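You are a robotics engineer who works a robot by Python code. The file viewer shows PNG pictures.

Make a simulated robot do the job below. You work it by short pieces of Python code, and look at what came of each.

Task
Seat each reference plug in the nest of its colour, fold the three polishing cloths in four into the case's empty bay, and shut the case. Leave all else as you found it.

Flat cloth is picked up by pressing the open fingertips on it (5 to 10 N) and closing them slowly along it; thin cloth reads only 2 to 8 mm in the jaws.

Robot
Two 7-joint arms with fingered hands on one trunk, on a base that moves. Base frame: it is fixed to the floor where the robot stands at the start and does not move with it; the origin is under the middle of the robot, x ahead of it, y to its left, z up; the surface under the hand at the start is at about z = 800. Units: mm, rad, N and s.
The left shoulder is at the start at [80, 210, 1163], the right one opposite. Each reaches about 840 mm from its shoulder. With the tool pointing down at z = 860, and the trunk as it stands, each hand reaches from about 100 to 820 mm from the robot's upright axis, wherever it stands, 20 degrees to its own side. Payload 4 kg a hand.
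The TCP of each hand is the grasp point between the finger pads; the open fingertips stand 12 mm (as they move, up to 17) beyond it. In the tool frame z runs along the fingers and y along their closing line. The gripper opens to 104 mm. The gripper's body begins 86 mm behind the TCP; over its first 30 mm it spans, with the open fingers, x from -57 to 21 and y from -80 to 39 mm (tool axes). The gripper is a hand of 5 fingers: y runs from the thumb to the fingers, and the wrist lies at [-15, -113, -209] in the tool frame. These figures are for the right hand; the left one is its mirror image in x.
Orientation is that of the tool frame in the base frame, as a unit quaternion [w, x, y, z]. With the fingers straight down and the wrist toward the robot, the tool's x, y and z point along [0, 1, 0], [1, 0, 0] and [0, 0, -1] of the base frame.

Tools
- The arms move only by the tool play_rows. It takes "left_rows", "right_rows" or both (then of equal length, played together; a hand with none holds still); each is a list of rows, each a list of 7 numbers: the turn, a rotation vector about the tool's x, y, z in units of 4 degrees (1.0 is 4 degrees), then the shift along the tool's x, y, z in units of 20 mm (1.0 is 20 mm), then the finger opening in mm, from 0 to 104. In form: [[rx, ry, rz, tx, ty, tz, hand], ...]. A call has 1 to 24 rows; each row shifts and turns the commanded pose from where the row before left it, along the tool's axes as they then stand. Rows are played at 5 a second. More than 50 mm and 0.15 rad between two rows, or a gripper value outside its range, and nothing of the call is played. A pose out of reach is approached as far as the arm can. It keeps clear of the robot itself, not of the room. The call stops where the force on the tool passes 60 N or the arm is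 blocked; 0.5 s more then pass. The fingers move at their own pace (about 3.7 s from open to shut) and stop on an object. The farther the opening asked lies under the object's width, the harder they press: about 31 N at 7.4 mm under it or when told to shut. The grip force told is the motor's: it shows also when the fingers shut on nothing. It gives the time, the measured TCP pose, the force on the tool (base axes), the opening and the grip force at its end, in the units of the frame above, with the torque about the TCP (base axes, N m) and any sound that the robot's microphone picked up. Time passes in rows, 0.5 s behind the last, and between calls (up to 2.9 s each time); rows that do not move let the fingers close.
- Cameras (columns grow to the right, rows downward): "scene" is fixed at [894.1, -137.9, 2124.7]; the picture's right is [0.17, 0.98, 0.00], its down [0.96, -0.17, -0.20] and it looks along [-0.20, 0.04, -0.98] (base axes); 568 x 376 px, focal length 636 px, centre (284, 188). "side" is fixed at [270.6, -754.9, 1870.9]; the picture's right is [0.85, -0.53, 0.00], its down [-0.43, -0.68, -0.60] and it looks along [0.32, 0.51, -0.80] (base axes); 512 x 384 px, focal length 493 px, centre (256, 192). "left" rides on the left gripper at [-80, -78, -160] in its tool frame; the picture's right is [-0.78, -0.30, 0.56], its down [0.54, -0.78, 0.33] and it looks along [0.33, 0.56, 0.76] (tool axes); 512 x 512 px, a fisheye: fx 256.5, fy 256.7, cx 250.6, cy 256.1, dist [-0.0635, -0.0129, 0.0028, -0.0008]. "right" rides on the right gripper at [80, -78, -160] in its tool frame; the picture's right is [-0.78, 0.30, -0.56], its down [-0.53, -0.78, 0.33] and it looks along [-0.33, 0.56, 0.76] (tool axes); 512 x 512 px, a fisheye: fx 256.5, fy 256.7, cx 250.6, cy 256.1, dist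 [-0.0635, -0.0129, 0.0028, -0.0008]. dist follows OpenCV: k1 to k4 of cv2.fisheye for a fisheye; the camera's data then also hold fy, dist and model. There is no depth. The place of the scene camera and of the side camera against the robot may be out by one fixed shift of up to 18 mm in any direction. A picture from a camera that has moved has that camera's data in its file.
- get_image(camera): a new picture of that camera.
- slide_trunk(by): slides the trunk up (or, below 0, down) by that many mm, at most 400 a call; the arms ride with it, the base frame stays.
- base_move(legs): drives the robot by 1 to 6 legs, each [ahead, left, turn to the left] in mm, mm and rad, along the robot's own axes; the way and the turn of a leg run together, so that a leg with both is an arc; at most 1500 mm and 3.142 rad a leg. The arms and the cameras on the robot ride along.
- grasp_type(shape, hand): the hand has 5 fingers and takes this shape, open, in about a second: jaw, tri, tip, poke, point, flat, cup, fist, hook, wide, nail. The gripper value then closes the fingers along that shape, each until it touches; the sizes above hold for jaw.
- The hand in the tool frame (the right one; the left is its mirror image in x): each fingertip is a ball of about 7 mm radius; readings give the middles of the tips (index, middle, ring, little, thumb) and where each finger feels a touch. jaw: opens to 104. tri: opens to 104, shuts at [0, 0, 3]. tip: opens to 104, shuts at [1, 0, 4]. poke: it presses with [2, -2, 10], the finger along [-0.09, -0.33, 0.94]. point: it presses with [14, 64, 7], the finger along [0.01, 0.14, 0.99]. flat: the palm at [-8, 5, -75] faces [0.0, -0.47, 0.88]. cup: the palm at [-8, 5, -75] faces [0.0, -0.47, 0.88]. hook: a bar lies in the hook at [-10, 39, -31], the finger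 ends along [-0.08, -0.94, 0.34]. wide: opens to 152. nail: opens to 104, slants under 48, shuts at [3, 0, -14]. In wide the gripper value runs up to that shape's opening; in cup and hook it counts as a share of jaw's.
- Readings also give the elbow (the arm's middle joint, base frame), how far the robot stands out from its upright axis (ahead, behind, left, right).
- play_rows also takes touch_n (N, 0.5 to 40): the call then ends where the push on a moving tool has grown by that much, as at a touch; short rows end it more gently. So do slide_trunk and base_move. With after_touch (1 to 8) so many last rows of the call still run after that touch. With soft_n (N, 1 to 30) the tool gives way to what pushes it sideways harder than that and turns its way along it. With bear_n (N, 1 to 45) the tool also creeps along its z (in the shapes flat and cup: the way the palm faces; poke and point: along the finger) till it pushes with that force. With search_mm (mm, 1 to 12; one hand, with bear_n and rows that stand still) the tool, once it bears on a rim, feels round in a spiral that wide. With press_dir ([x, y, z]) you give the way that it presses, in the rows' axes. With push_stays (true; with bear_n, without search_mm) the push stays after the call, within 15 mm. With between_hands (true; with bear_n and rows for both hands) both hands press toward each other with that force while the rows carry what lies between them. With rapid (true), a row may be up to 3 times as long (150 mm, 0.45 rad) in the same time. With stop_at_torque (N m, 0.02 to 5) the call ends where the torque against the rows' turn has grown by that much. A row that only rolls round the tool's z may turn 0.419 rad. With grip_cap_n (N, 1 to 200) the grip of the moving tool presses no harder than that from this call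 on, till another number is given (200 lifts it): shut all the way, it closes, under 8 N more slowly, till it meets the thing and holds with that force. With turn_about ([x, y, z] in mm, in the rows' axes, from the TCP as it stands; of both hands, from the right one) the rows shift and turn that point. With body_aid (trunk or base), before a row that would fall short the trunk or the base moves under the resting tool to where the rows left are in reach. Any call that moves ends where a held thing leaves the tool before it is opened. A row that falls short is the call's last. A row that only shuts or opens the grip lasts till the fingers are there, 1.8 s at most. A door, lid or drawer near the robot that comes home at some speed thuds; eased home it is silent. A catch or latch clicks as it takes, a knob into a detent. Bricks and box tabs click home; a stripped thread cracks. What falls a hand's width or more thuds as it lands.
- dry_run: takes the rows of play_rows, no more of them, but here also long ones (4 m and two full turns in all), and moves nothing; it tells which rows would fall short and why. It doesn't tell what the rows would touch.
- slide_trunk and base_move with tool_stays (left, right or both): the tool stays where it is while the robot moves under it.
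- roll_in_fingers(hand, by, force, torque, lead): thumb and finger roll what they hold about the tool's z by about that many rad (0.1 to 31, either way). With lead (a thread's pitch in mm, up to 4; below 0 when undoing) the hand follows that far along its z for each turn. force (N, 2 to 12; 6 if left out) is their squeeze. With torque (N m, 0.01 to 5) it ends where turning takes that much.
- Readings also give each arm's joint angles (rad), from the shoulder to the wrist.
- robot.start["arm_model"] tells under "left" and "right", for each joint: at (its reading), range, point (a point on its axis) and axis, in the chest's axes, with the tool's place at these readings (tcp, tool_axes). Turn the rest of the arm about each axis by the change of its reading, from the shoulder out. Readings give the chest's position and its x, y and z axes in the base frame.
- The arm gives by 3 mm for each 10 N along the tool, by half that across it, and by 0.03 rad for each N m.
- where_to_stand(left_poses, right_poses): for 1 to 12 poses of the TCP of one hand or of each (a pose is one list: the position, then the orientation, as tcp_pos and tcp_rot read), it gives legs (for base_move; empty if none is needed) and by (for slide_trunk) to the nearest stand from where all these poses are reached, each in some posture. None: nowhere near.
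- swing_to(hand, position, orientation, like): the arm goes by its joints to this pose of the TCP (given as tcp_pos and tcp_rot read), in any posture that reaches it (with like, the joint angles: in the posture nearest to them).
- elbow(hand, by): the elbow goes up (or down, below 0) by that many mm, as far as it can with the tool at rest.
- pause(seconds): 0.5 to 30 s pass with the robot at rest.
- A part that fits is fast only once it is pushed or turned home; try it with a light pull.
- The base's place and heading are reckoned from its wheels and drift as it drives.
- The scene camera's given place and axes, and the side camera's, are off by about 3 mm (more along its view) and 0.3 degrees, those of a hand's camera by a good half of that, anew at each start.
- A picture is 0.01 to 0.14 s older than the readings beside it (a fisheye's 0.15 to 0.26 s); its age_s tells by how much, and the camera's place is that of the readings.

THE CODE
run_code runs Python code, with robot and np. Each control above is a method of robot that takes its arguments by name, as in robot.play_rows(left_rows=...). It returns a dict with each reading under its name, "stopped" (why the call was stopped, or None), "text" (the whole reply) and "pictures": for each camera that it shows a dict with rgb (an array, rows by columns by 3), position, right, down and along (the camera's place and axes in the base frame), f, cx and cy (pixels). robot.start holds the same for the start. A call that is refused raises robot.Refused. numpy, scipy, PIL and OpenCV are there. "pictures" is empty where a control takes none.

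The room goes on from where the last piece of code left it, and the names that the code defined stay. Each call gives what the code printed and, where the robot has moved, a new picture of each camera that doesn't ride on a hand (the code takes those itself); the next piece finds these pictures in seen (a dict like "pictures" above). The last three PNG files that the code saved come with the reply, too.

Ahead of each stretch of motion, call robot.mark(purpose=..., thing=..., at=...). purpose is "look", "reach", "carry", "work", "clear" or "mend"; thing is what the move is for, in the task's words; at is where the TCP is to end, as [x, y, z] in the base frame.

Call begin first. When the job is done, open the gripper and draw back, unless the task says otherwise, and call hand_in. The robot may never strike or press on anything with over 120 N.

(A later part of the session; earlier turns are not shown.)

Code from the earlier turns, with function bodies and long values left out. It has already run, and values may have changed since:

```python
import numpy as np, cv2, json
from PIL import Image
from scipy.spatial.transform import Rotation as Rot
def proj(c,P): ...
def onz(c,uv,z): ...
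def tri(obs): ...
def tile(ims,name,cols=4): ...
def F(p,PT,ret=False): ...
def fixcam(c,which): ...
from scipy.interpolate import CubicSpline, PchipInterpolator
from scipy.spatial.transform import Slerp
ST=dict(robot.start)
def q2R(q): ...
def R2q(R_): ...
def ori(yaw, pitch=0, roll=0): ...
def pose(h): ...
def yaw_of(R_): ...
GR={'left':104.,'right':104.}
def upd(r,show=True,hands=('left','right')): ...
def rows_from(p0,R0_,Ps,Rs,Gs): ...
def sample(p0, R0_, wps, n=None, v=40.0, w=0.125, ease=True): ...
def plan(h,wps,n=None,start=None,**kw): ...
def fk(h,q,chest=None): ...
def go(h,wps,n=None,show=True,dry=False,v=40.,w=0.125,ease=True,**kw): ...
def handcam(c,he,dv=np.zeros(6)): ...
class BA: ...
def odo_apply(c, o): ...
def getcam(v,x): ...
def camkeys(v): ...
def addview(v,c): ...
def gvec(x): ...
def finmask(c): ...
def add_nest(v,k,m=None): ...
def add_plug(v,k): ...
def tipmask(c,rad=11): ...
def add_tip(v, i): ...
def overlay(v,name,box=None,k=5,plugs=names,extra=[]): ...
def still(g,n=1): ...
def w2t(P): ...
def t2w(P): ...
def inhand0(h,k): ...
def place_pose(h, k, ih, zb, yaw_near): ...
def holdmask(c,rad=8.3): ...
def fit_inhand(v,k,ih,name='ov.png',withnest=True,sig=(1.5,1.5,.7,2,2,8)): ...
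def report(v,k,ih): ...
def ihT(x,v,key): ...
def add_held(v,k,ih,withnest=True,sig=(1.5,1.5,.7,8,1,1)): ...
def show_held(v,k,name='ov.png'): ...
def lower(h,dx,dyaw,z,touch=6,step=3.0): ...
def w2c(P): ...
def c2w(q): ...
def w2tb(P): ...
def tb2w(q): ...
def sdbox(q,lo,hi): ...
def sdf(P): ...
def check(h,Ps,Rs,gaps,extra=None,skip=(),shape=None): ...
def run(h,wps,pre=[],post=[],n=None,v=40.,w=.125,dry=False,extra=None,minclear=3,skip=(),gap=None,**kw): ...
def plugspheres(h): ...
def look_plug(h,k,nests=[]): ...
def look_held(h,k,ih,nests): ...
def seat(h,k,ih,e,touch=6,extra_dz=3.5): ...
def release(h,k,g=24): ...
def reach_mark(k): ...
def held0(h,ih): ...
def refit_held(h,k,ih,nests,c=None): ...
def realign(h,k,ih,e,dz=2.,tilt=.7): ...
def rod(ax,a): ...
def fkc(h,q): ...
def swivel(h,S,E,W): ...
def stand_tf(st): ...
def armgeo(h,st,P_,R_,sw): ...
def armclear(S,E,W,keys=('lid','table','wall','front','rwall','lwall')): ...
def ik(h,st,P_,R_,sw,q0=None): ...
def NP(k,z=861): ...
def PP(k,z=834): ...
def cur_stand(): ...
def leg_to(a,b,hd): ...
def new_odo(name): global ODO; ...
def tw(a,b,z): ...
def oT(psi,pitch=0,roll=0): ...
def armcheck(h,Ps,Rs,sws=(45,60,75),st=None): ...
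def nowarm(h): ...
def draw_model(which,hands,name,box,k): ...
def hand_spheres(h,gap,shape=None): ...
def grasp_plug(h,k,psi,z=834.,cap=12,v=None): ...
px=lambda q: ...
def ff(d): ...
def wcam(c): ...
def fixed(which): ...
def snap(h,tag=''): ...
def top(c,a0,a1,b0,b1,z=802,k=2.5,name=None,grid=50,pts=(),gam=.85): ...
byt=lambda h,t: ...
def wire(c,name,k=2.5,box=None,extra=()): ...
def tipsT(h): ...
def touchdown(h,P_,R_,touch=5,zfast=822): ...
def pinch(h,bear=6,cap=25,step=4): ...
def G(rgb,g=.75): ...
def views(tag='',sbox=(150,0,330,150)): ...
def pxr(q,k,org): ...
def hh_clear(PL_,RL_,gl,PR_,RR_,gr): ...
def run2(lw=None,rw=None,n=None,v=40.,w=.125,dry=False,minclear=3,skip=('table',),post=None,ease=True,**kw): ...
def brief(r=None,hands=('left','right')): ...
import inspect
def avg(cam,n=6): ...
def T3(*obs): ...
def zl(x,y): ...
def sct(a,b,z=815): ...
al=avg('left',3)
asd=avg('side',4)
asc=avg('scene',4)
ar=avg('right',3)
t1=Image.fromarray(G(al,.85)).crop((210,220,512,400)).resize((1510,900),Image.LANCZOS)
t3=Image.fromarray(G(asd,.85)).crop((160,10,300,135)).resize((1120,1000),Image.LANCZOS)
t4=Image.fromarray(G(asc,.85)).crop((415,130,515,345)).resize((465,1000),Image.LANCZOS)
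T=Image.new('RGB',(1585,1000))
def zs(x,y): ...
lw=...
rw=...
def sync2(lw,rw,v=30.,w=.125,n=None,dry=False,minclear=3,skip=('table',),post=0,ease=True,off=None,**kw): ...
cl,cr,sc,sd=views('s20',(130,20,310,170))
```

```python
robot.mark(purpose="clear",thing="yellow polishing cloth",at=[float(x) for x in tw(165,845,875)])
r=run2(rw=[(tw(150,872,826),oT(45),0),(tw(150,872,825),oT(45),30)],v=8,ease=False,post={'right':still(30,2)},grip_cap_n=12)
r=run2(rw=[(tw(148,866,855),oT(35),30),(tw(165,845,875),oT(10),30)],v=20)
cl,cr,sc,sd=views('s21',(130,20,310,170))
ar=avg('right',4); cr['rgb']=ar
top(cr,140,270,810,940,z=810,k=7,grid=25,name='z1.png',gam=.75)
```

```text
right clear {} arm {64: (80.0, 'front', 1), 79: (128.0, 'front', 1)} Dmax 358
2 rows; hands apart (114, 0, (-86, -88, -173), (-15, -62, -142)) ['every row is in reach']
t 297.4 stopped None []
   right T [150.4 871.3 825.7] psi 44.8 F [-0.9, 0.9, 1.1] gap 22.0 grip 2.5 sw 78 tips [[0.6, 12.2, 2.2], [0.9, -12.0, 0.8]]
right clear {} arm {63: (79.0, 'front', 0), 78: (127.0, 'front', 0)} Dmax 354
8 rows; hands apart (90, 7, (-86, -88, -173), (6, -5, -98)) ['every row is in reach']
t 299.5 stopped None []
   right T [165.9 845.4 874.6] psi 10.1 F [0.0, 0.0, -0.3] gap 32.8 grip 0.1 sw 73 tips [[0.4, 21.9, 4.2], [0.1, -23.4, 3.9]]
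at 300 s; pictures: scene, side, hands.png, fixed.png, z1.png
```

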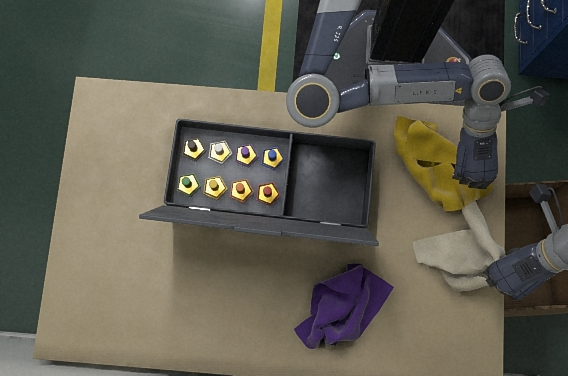

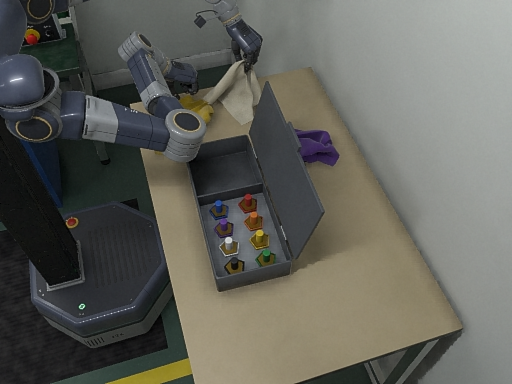

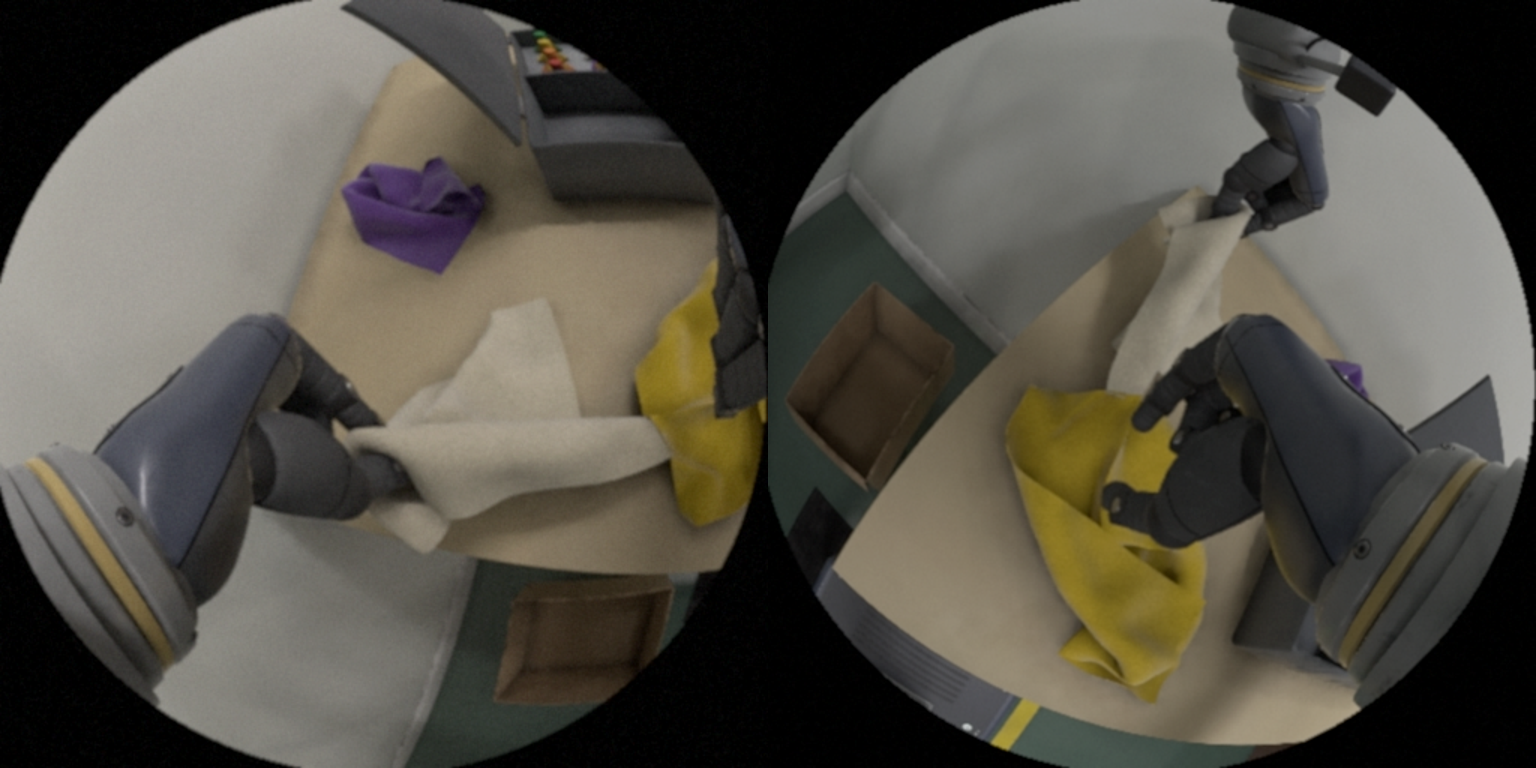

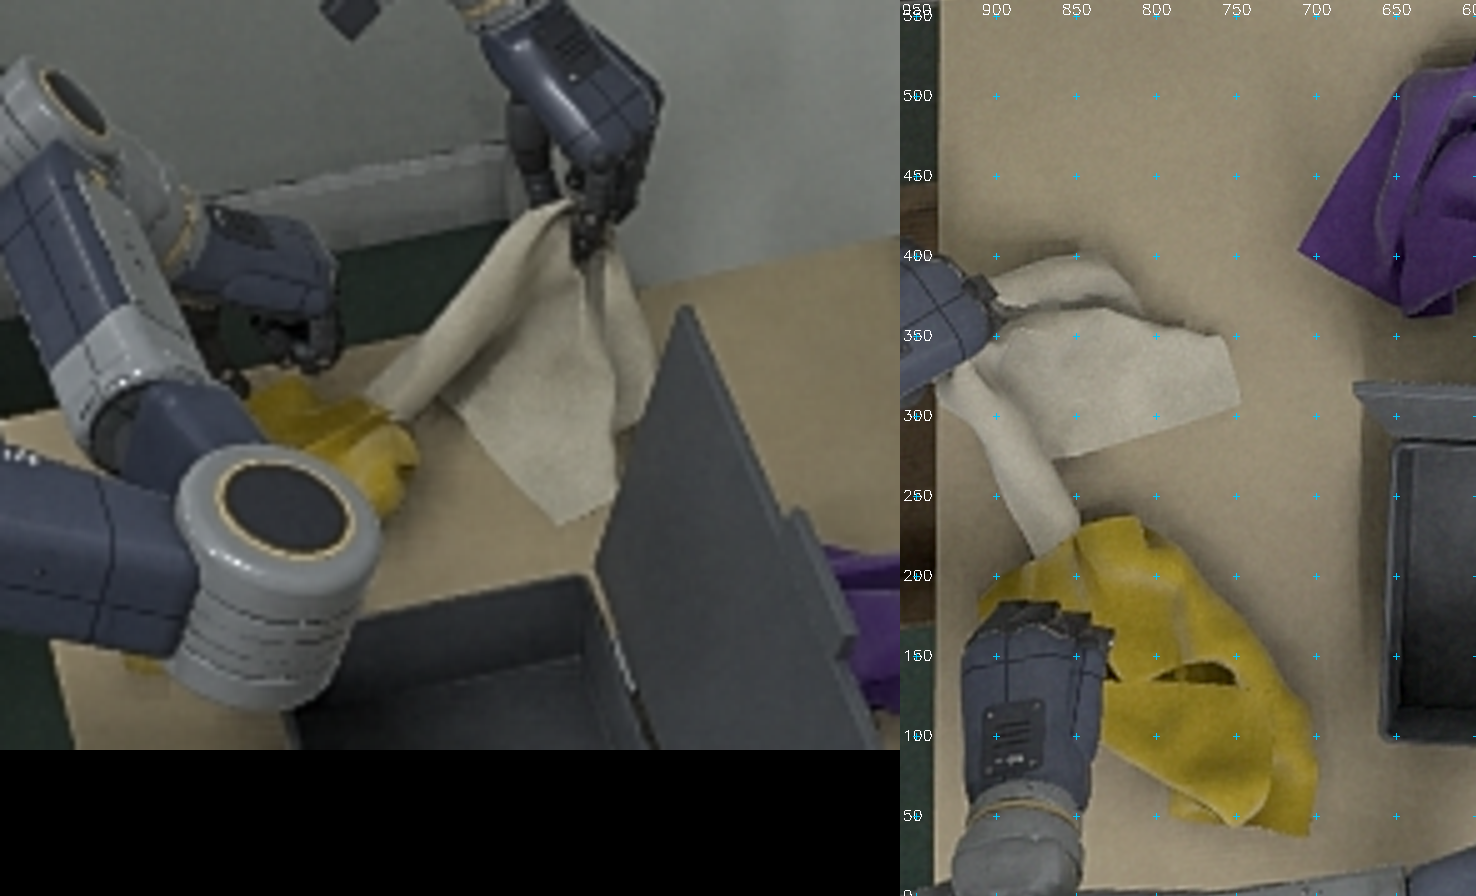

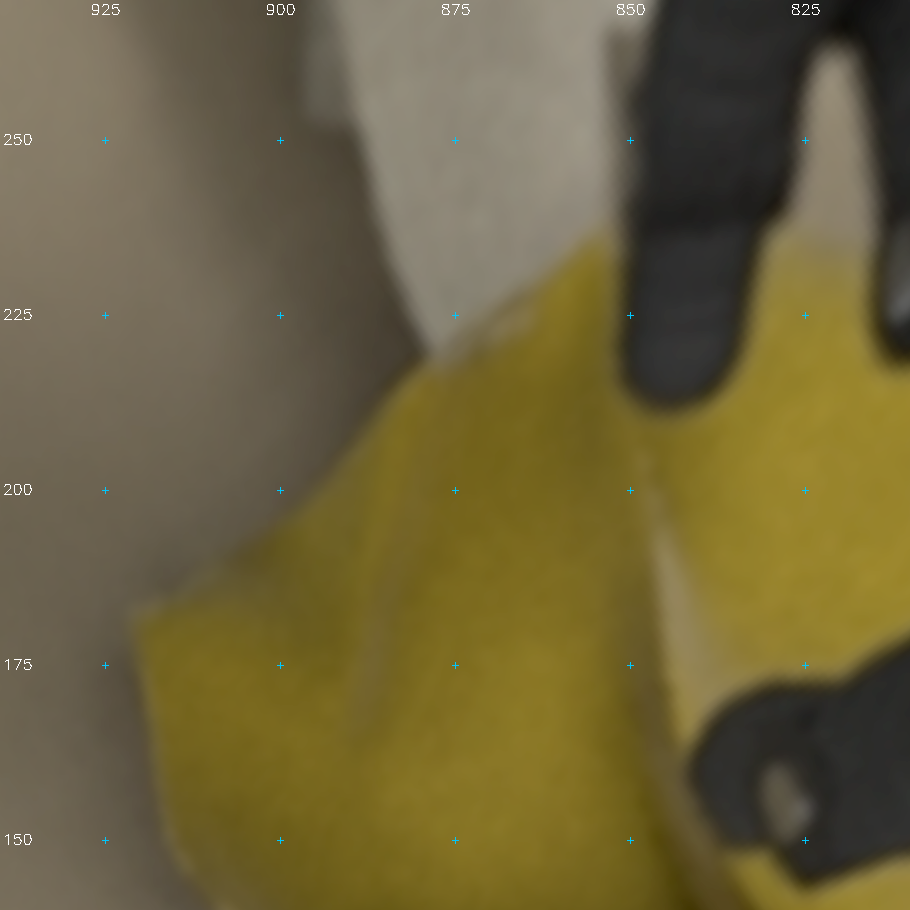

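```python
al=avg('left',3); cl['rgb']=al
def tT(c,a,b,z): return proj(c,tb2w([a,b,z]))[0]
sc['rgb']=avg('scene',4)
tile([top(cl,180,260,835,915,z=808,k=8,grid=10),top(cr,180,260,835,915,z=808,k=8,grid=10,gam=.7),top(sc,180,260,835,915,z=808,k=8,grid=10)],'z1.png',3)
print(T3((cl,(671/1.5,456/1.5)),(cr,tT(cr,218,877,810))))
```

```text
(array([206.3, 880.2, 827.5]), array([-0. ,  0.3,  0.2,  0.2]))
at 300 s; pictures: z1.png
```

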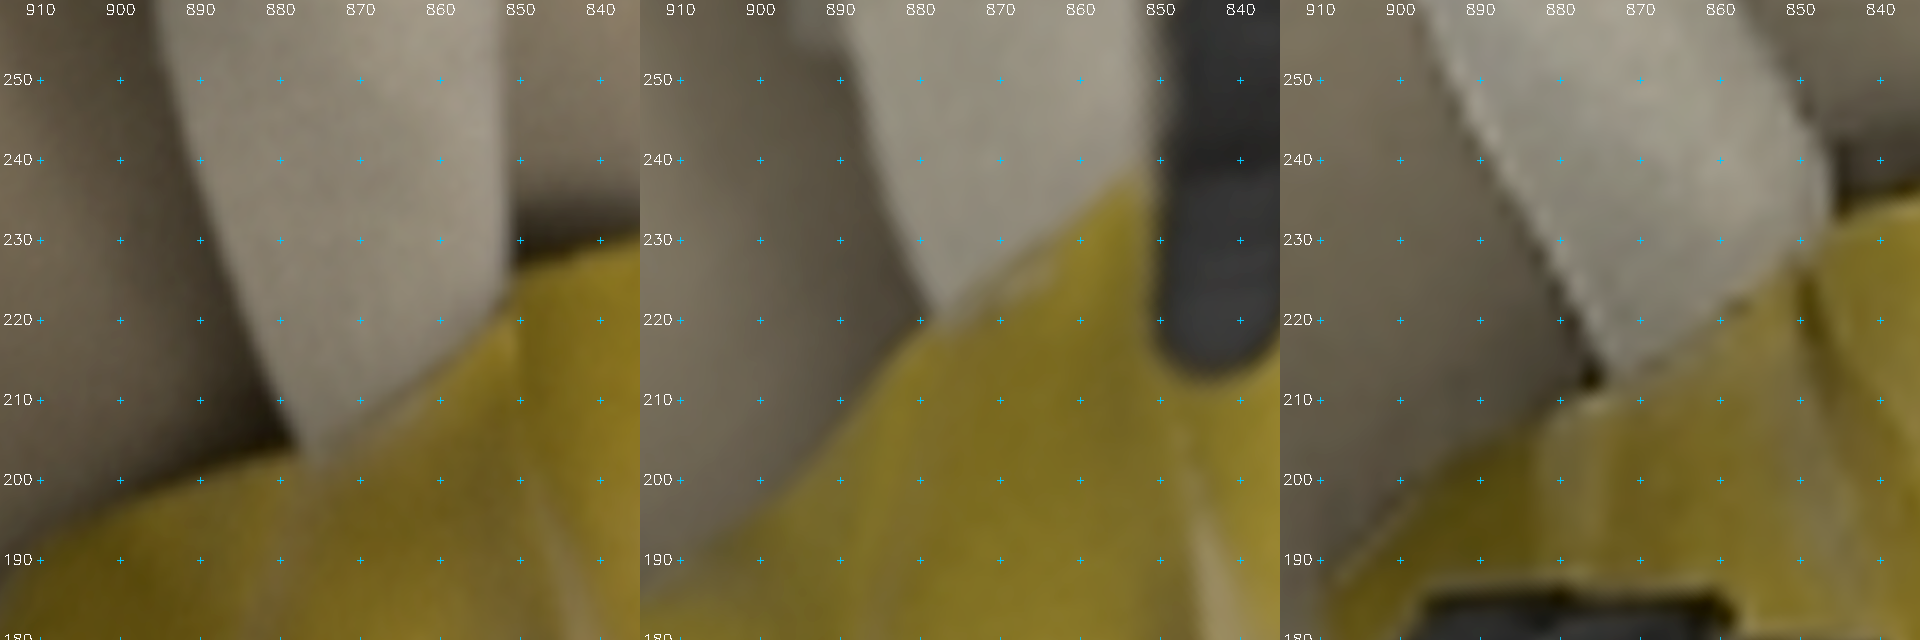

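```python
robot.mark(purpose="mend",thing="snag between the yellow and white polishing cloths (press it flat)",at=[float(x) for x in tw(207,873,811)])
r=run2(rw=[(tw(195,866,862),oT(10),0),(tw(207,873,848),oT(10,-4),0)],v=12,post={'right':still(0,1)})
touchdown('right',tw(207,873,805),oT(10,-4))
r=robot.play_rows(right_rows=still(0,5),bear_n=40,push_stays=True); upd(r,True,hands=('right',)); print(tipsT('right'))
cl,cr,sc,sd=views('s22',(130,20,310,170))
tile([top(cl,170,270,825,925,z=803,k=7,grid=10),top(cr,170,270,825,925,z=803,k=7,grid=10,gam=.7)],'z1.png',2)
```

```text
right clear {} arm {58: (76.0, 'front', 0), 73: (124.0, 'front', 3)} Dmax 410
7 rows; hands apart (58, 6, (-86, -88, -173), (-15, -62, -142)) ['every row is in reach']
t 301.6 stopped None []
   right T [206.5 872.1 847.7] psi 9.8 F [-0.3, -0.4, 0.9] gap 0.0 grip 3.8 sw 73 tips [[2.4, 4.7, 5.5], [-0.1, -8.2, 5.0]]
clear {}
t 304.3 stopped: stopped in row 8 (right hand): the force on the tool changed by as much as was asked; the commanded pose now lies on the row's line, as far along as the tool got
  right [731.2 313.4 812. ] yaw -4.4 z [-0.07  0.   -1.  ] F [0.1, 0.6, 2.2] gap 0.0 grip 11.4 elbow [546.0, 18.0, 1033.0]
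    right joints allow a turn about the tool's z of : [1.92, -2.443]
    stopped in row 8 (right hand) : the force on the tool changed by as much as was asked; the commanded pose now lies on the row's line, as far along as the tool got
t 305.5 stopped: None
  right [731.6 313.8 811.5] yaw -4.3 z [-0.06  0.01 -1.  ] F [-2.0, -2.0, 40.5] gap 0.0 grip 12.6 elbow [544.0, 17.0, 1030.0]
    left_mean force : [-0.45, 1.17, -1.43]
    right_mean force : [-1.09, -1.31, 26.81]
    right_still pressing with : 40
    right joints allow a turn about the tool's z of : [1.745, -2.443]
[[208.27 876.81 808.35]
 [210.55 864.75 870.46]
 [211.26 848.19 876.48]
 [212.27 836.55 881.56]
 [200.97 870.37 808.82]]
at 306 s; pictures: scene, side, hands.png, fixed.png, z1.png
```

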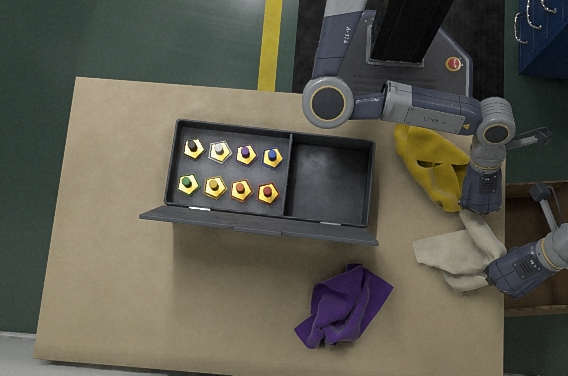

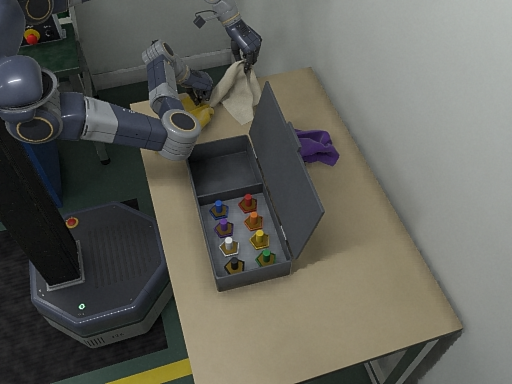

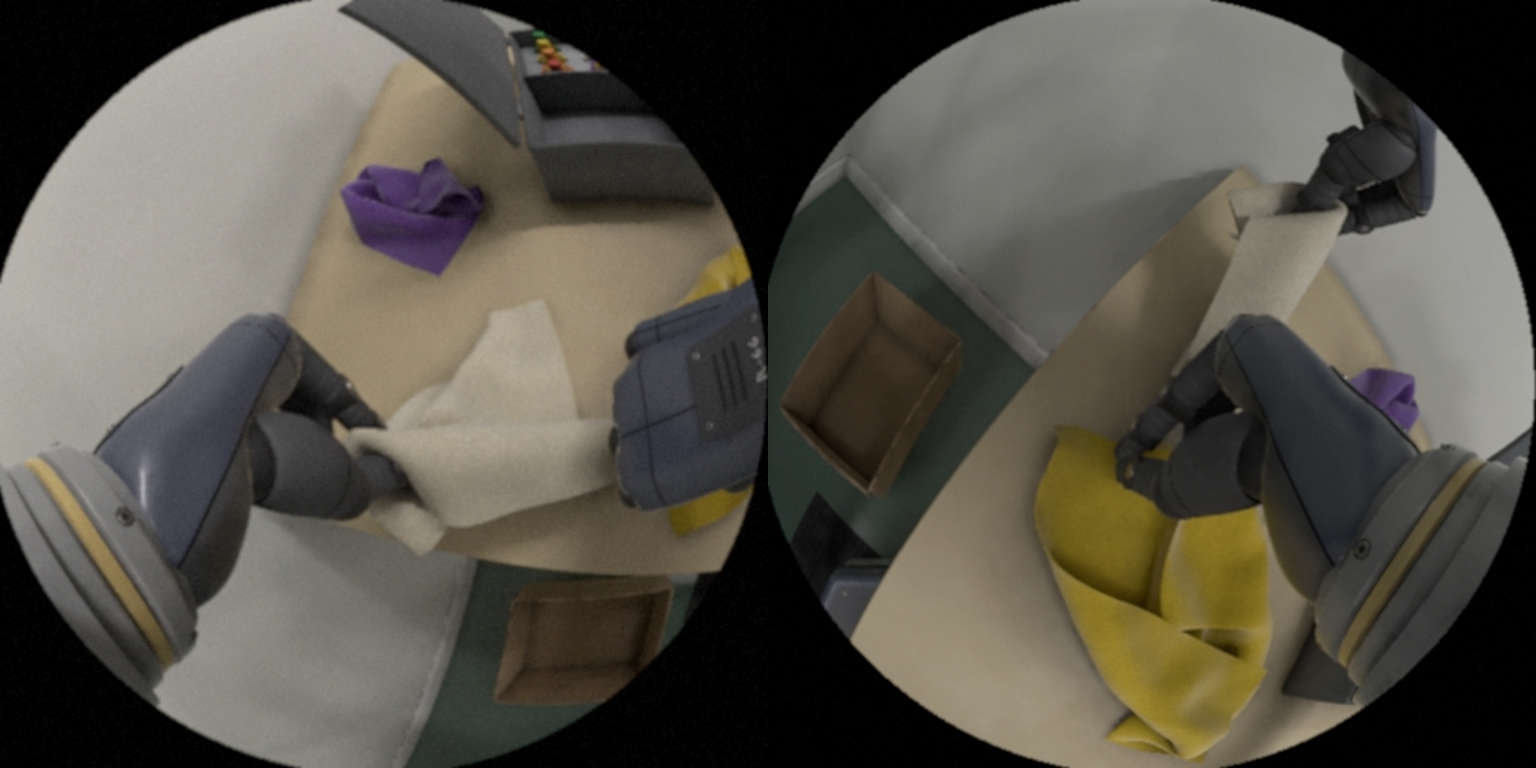

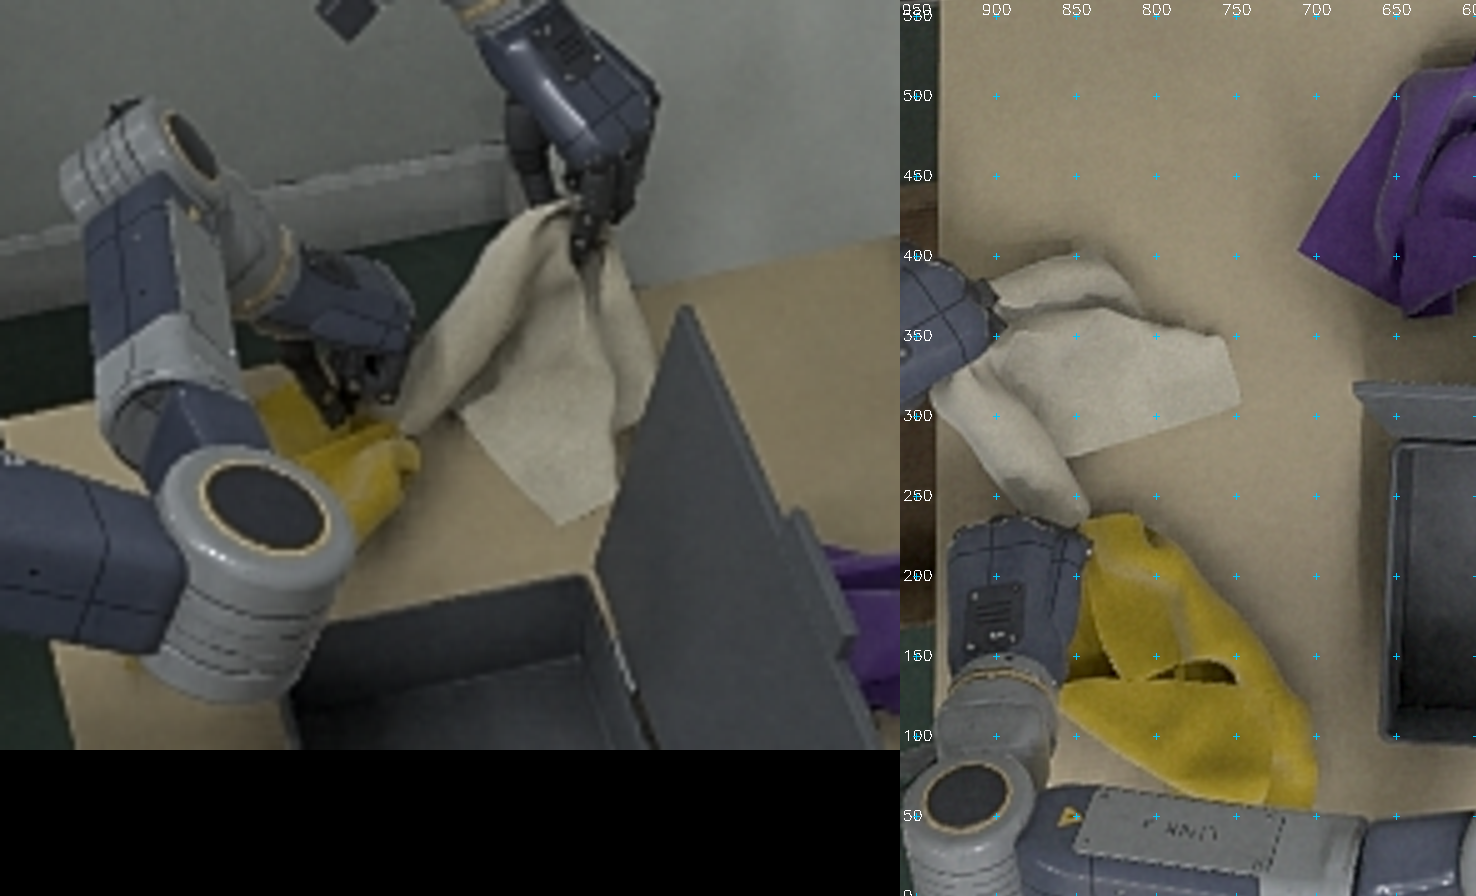

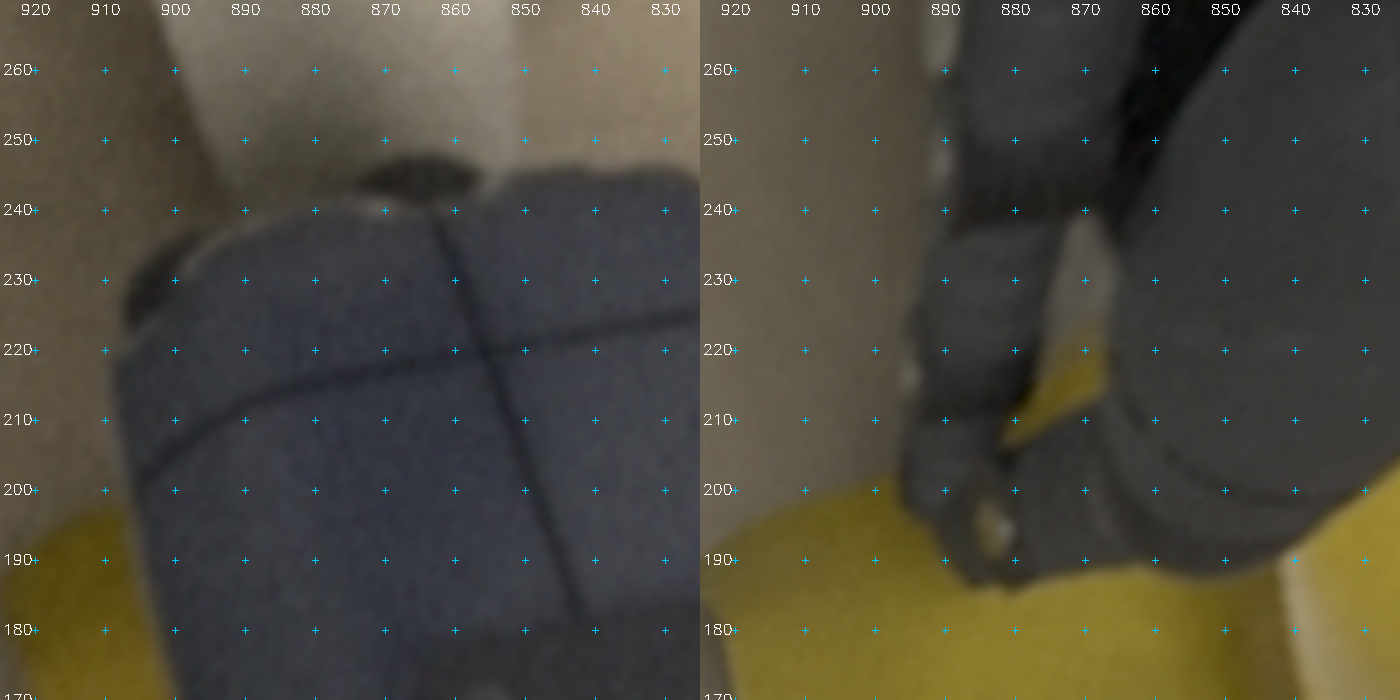

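```python
_top0=top
def top(c,*a,**k):
    if 'hand' in c and not c.get('W'):
        rgb=c['rgb']; c=dict(wcam(c)); c['rgb']=rgb; c['W']=True
    return _top0(c,*a,**k)
def WC(c):
    if 'hand' in c and not c.get('W'):
        rgb=c['rgb']; c=dict(wcam(c)); c['rgb']=rgb; c['W']=True
    return c
def T3(*obs):
    p,res=tri([(WC(c),uv) for c,uv in obs]); return np.round(w2tb(p),1),np.round(res,1)
def tT(c,a,b,z): return proj(WC(c),tb2w([a,b,z]))[0]
def onT(c,uv,z=803): return np.round(w2tb(onz(WC(c),uv,z)),1)
cr['rgb']=avg('right',3)
tp=tipsT('right')
tile([top(cr,170,270,825,925,z=806,k=7,grid=10,gam=.7,pts=[tp[0],tp[4]]),top(cl,230,430,700,900,z=803,k=3.5,grid=25),top(sc,230,430,700,900,z=803,k=3.5,grid=25)],'z1.png',3)
```

```text
at 306 s; pictures: none, as the robot has not moved
```

View z1.png

```text
The path z1.png is not an absolute path, it should start with `/`. Maybe you meant /z1.png?
```

```python
import os; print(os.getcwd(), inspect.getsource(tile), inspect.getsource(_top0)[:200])
tile([top(cr,170,270,825,925,z=806,k=7,grid=10,gam=.7,pts=[tp[0],tp[4]]),top(cl,230,430,700,900,z=803,k=3.5,grid=25),top(sc,230,430,700,900,z=803,k=3.5,grid=25)],'z3.png',3)
```

```text
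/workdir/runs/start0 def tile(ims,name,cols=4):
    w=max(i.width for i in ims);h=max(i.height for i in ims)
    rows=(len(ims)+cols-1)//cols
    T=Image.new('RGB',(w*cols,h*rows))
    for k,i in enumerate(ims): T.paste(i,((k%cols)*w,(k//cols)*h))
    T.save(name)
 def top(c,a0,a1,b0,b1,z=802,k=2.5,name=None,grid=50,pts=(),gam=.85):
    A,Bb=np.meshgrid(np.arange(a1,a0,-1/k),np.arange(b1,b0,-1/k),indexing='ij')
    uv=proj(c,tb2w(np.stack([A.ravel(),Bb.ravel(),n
at 306 s; pictures: none, as the robot has not moved
```

```python
tile([top(cr,170,270,825,925,z=806,k=6,grid=10,gam=.7,pts=[tp[0],tp[4]]),top(cl,230,430,700,900,z=803,k=3,grid=25),top(sc,230,430,700,900,z=803,k=3,grid=25)],'z1.png',3)
```

```text
at 306 s; pictures: z1.png
```

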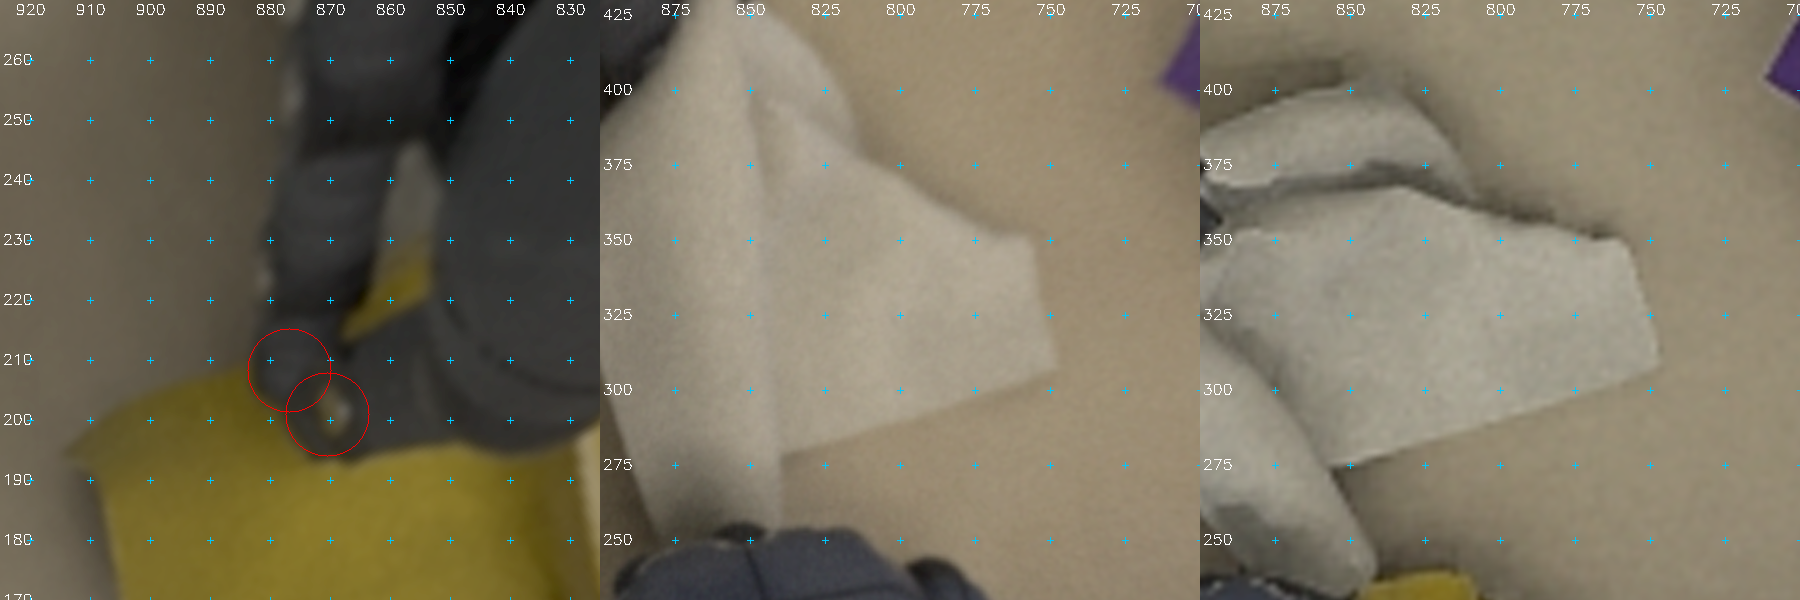

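```python
P=tw(412,890,900)
robot.mark(purpose="mend",thing="white polishing cloth (draw it off the pinned yellow hem)",at=[float(x) for x in P])
r=run2(lw=[(P,oT(-55))],v=4,ease=False,touch_n=14,grip_cap_n=20)
print(ST['right_wrist_force'],tipsT('right')[[0,4]])
cl,cr,sc,sd=views('s23',(130,20,310,170))
tp=tipsT('right')
tile([top(cr,170,290,815,935,z=806,k=6,grid=10,gam=.7,pts=[tp[0],tp[4]]),top(cl,170,290,815,935,z=806,k=6,grid=10)],'z1.png',2)
```

```text
left clear {} arm {58: (198.0, 'wall', 12), 73: (198.0, 'wall', 12)} Dmax 539
13 rows; hands apart (77, 0, (-86, -88, -173), (-15, -113, -209)) ['every row is in reach']
t 308.5 stopped None []
   left T [410.  889.3 898.7] psi -55.2 F [-6.2, 2.2, -3.6] gap 0.0 grip 20.2 sw 71 tips [[-2.0, 3.4, 2.5], [-7.9, -8.1, 3.2]]
[-0.9, -1.9, 38.2] [[208.58 877.2  808.25]
 [201.29 870.76 808.72]]
at 309 s; pictures: scene, side, hands.png, fixed.png, z1.png
```

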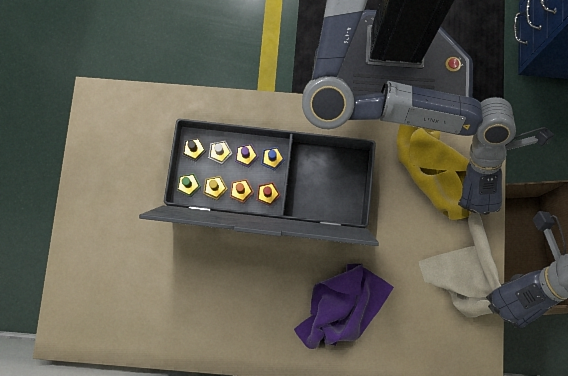

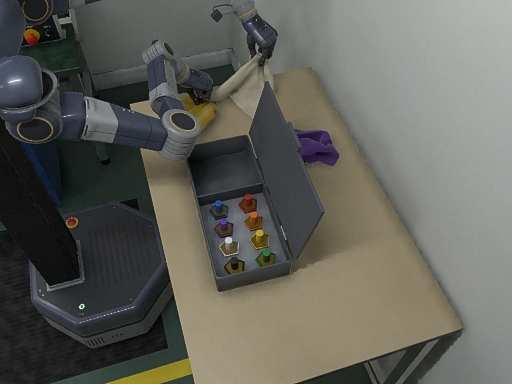

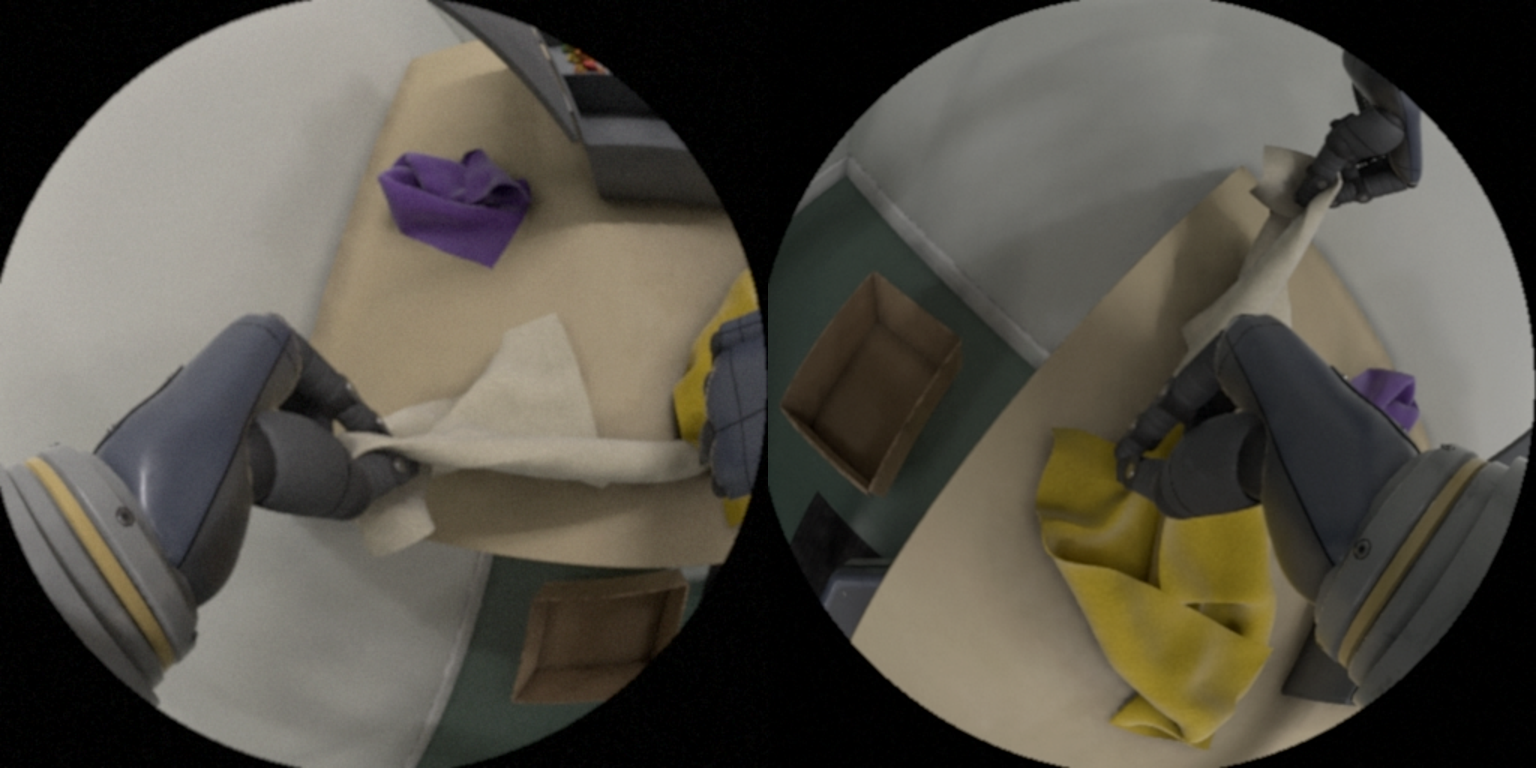

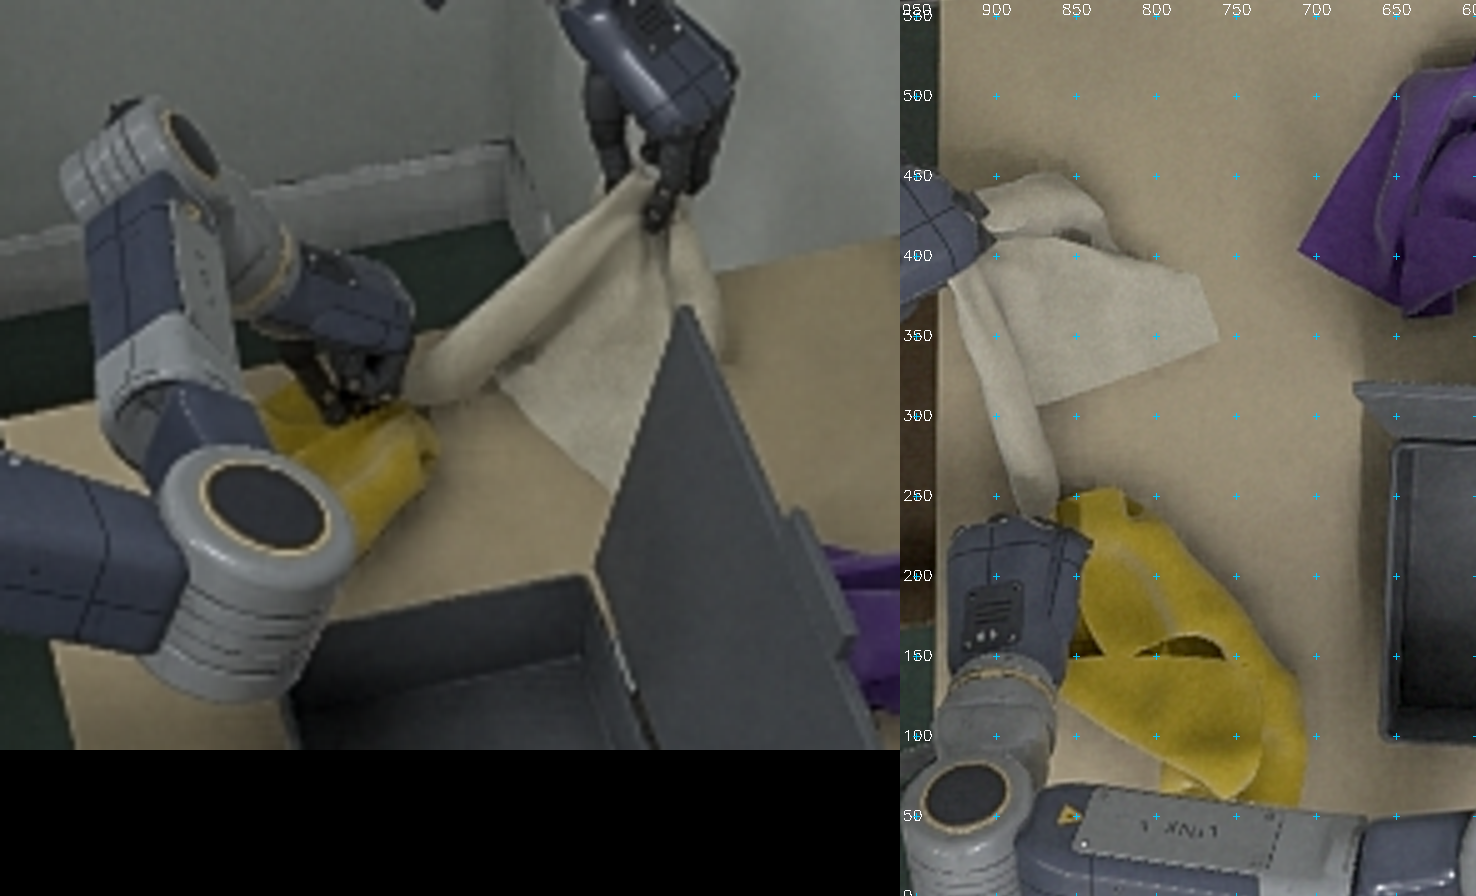

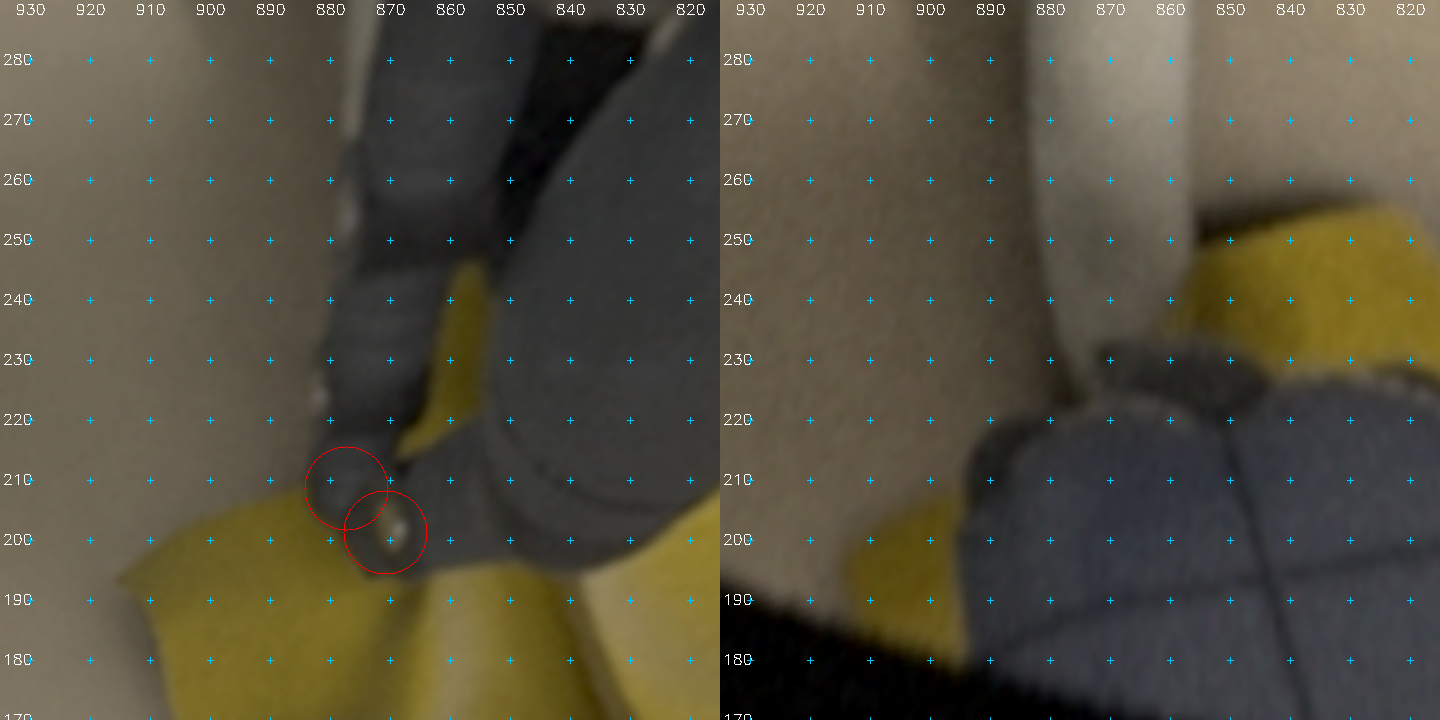

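```python
P=tw(448,893,912)
robot.mark(purpose="mend",thing="white polishing cloth (draw it off the pinned yellow hem)",at=[float(x) for x in P])
r=run2(lw=[(P,oT(-55))],v=3,ease=False,touch_n=14,grip_cap_n=24)
print(ST['right_wrist_force'],tipsT('right')[[0,4]])
cl,cr,sc,sd=views('s24',(130,20,310,170))
tp=tipsT('right')
tile([top(cr,170,290,815,935,z=806,k=6,grid=10,gam=.7,pts=[tp[0],tp[4]]),top(cl,170,290,815,935,z=806,k=6,grid=10)],'z1.png',2)
```

```text
left clear {} arm {56: (162.0, 'wall', 13), 71: (162.0, 'wall', 13)} Dmax 574
14 rows; hands apart (121, 0, (-86, -88, -173), (-15, -62, -142)) ['every row is in reach']
t 312.1 stopped stopped in row 14 (left hand): the force on the tool changed by as much as was asked; the commanded pose now lies on the row's line, as far along as the tool got []
   left T [438.6 893.1 901.8] psi -55.7 F [-10.0, 1.7, -5.4] gap 0.0 grip 24.4 sw 69 tips [[-3.1, -1.4, 1.8], [-9.2, -10.7, 3.5]]
[9.7, 2.0, 37.0] [[209.53 878.55 808.25]
 [214.22 869.21 809.82]]
at 312 s; pictures: scene, side, hands.png, fixed.png, z1.png
```

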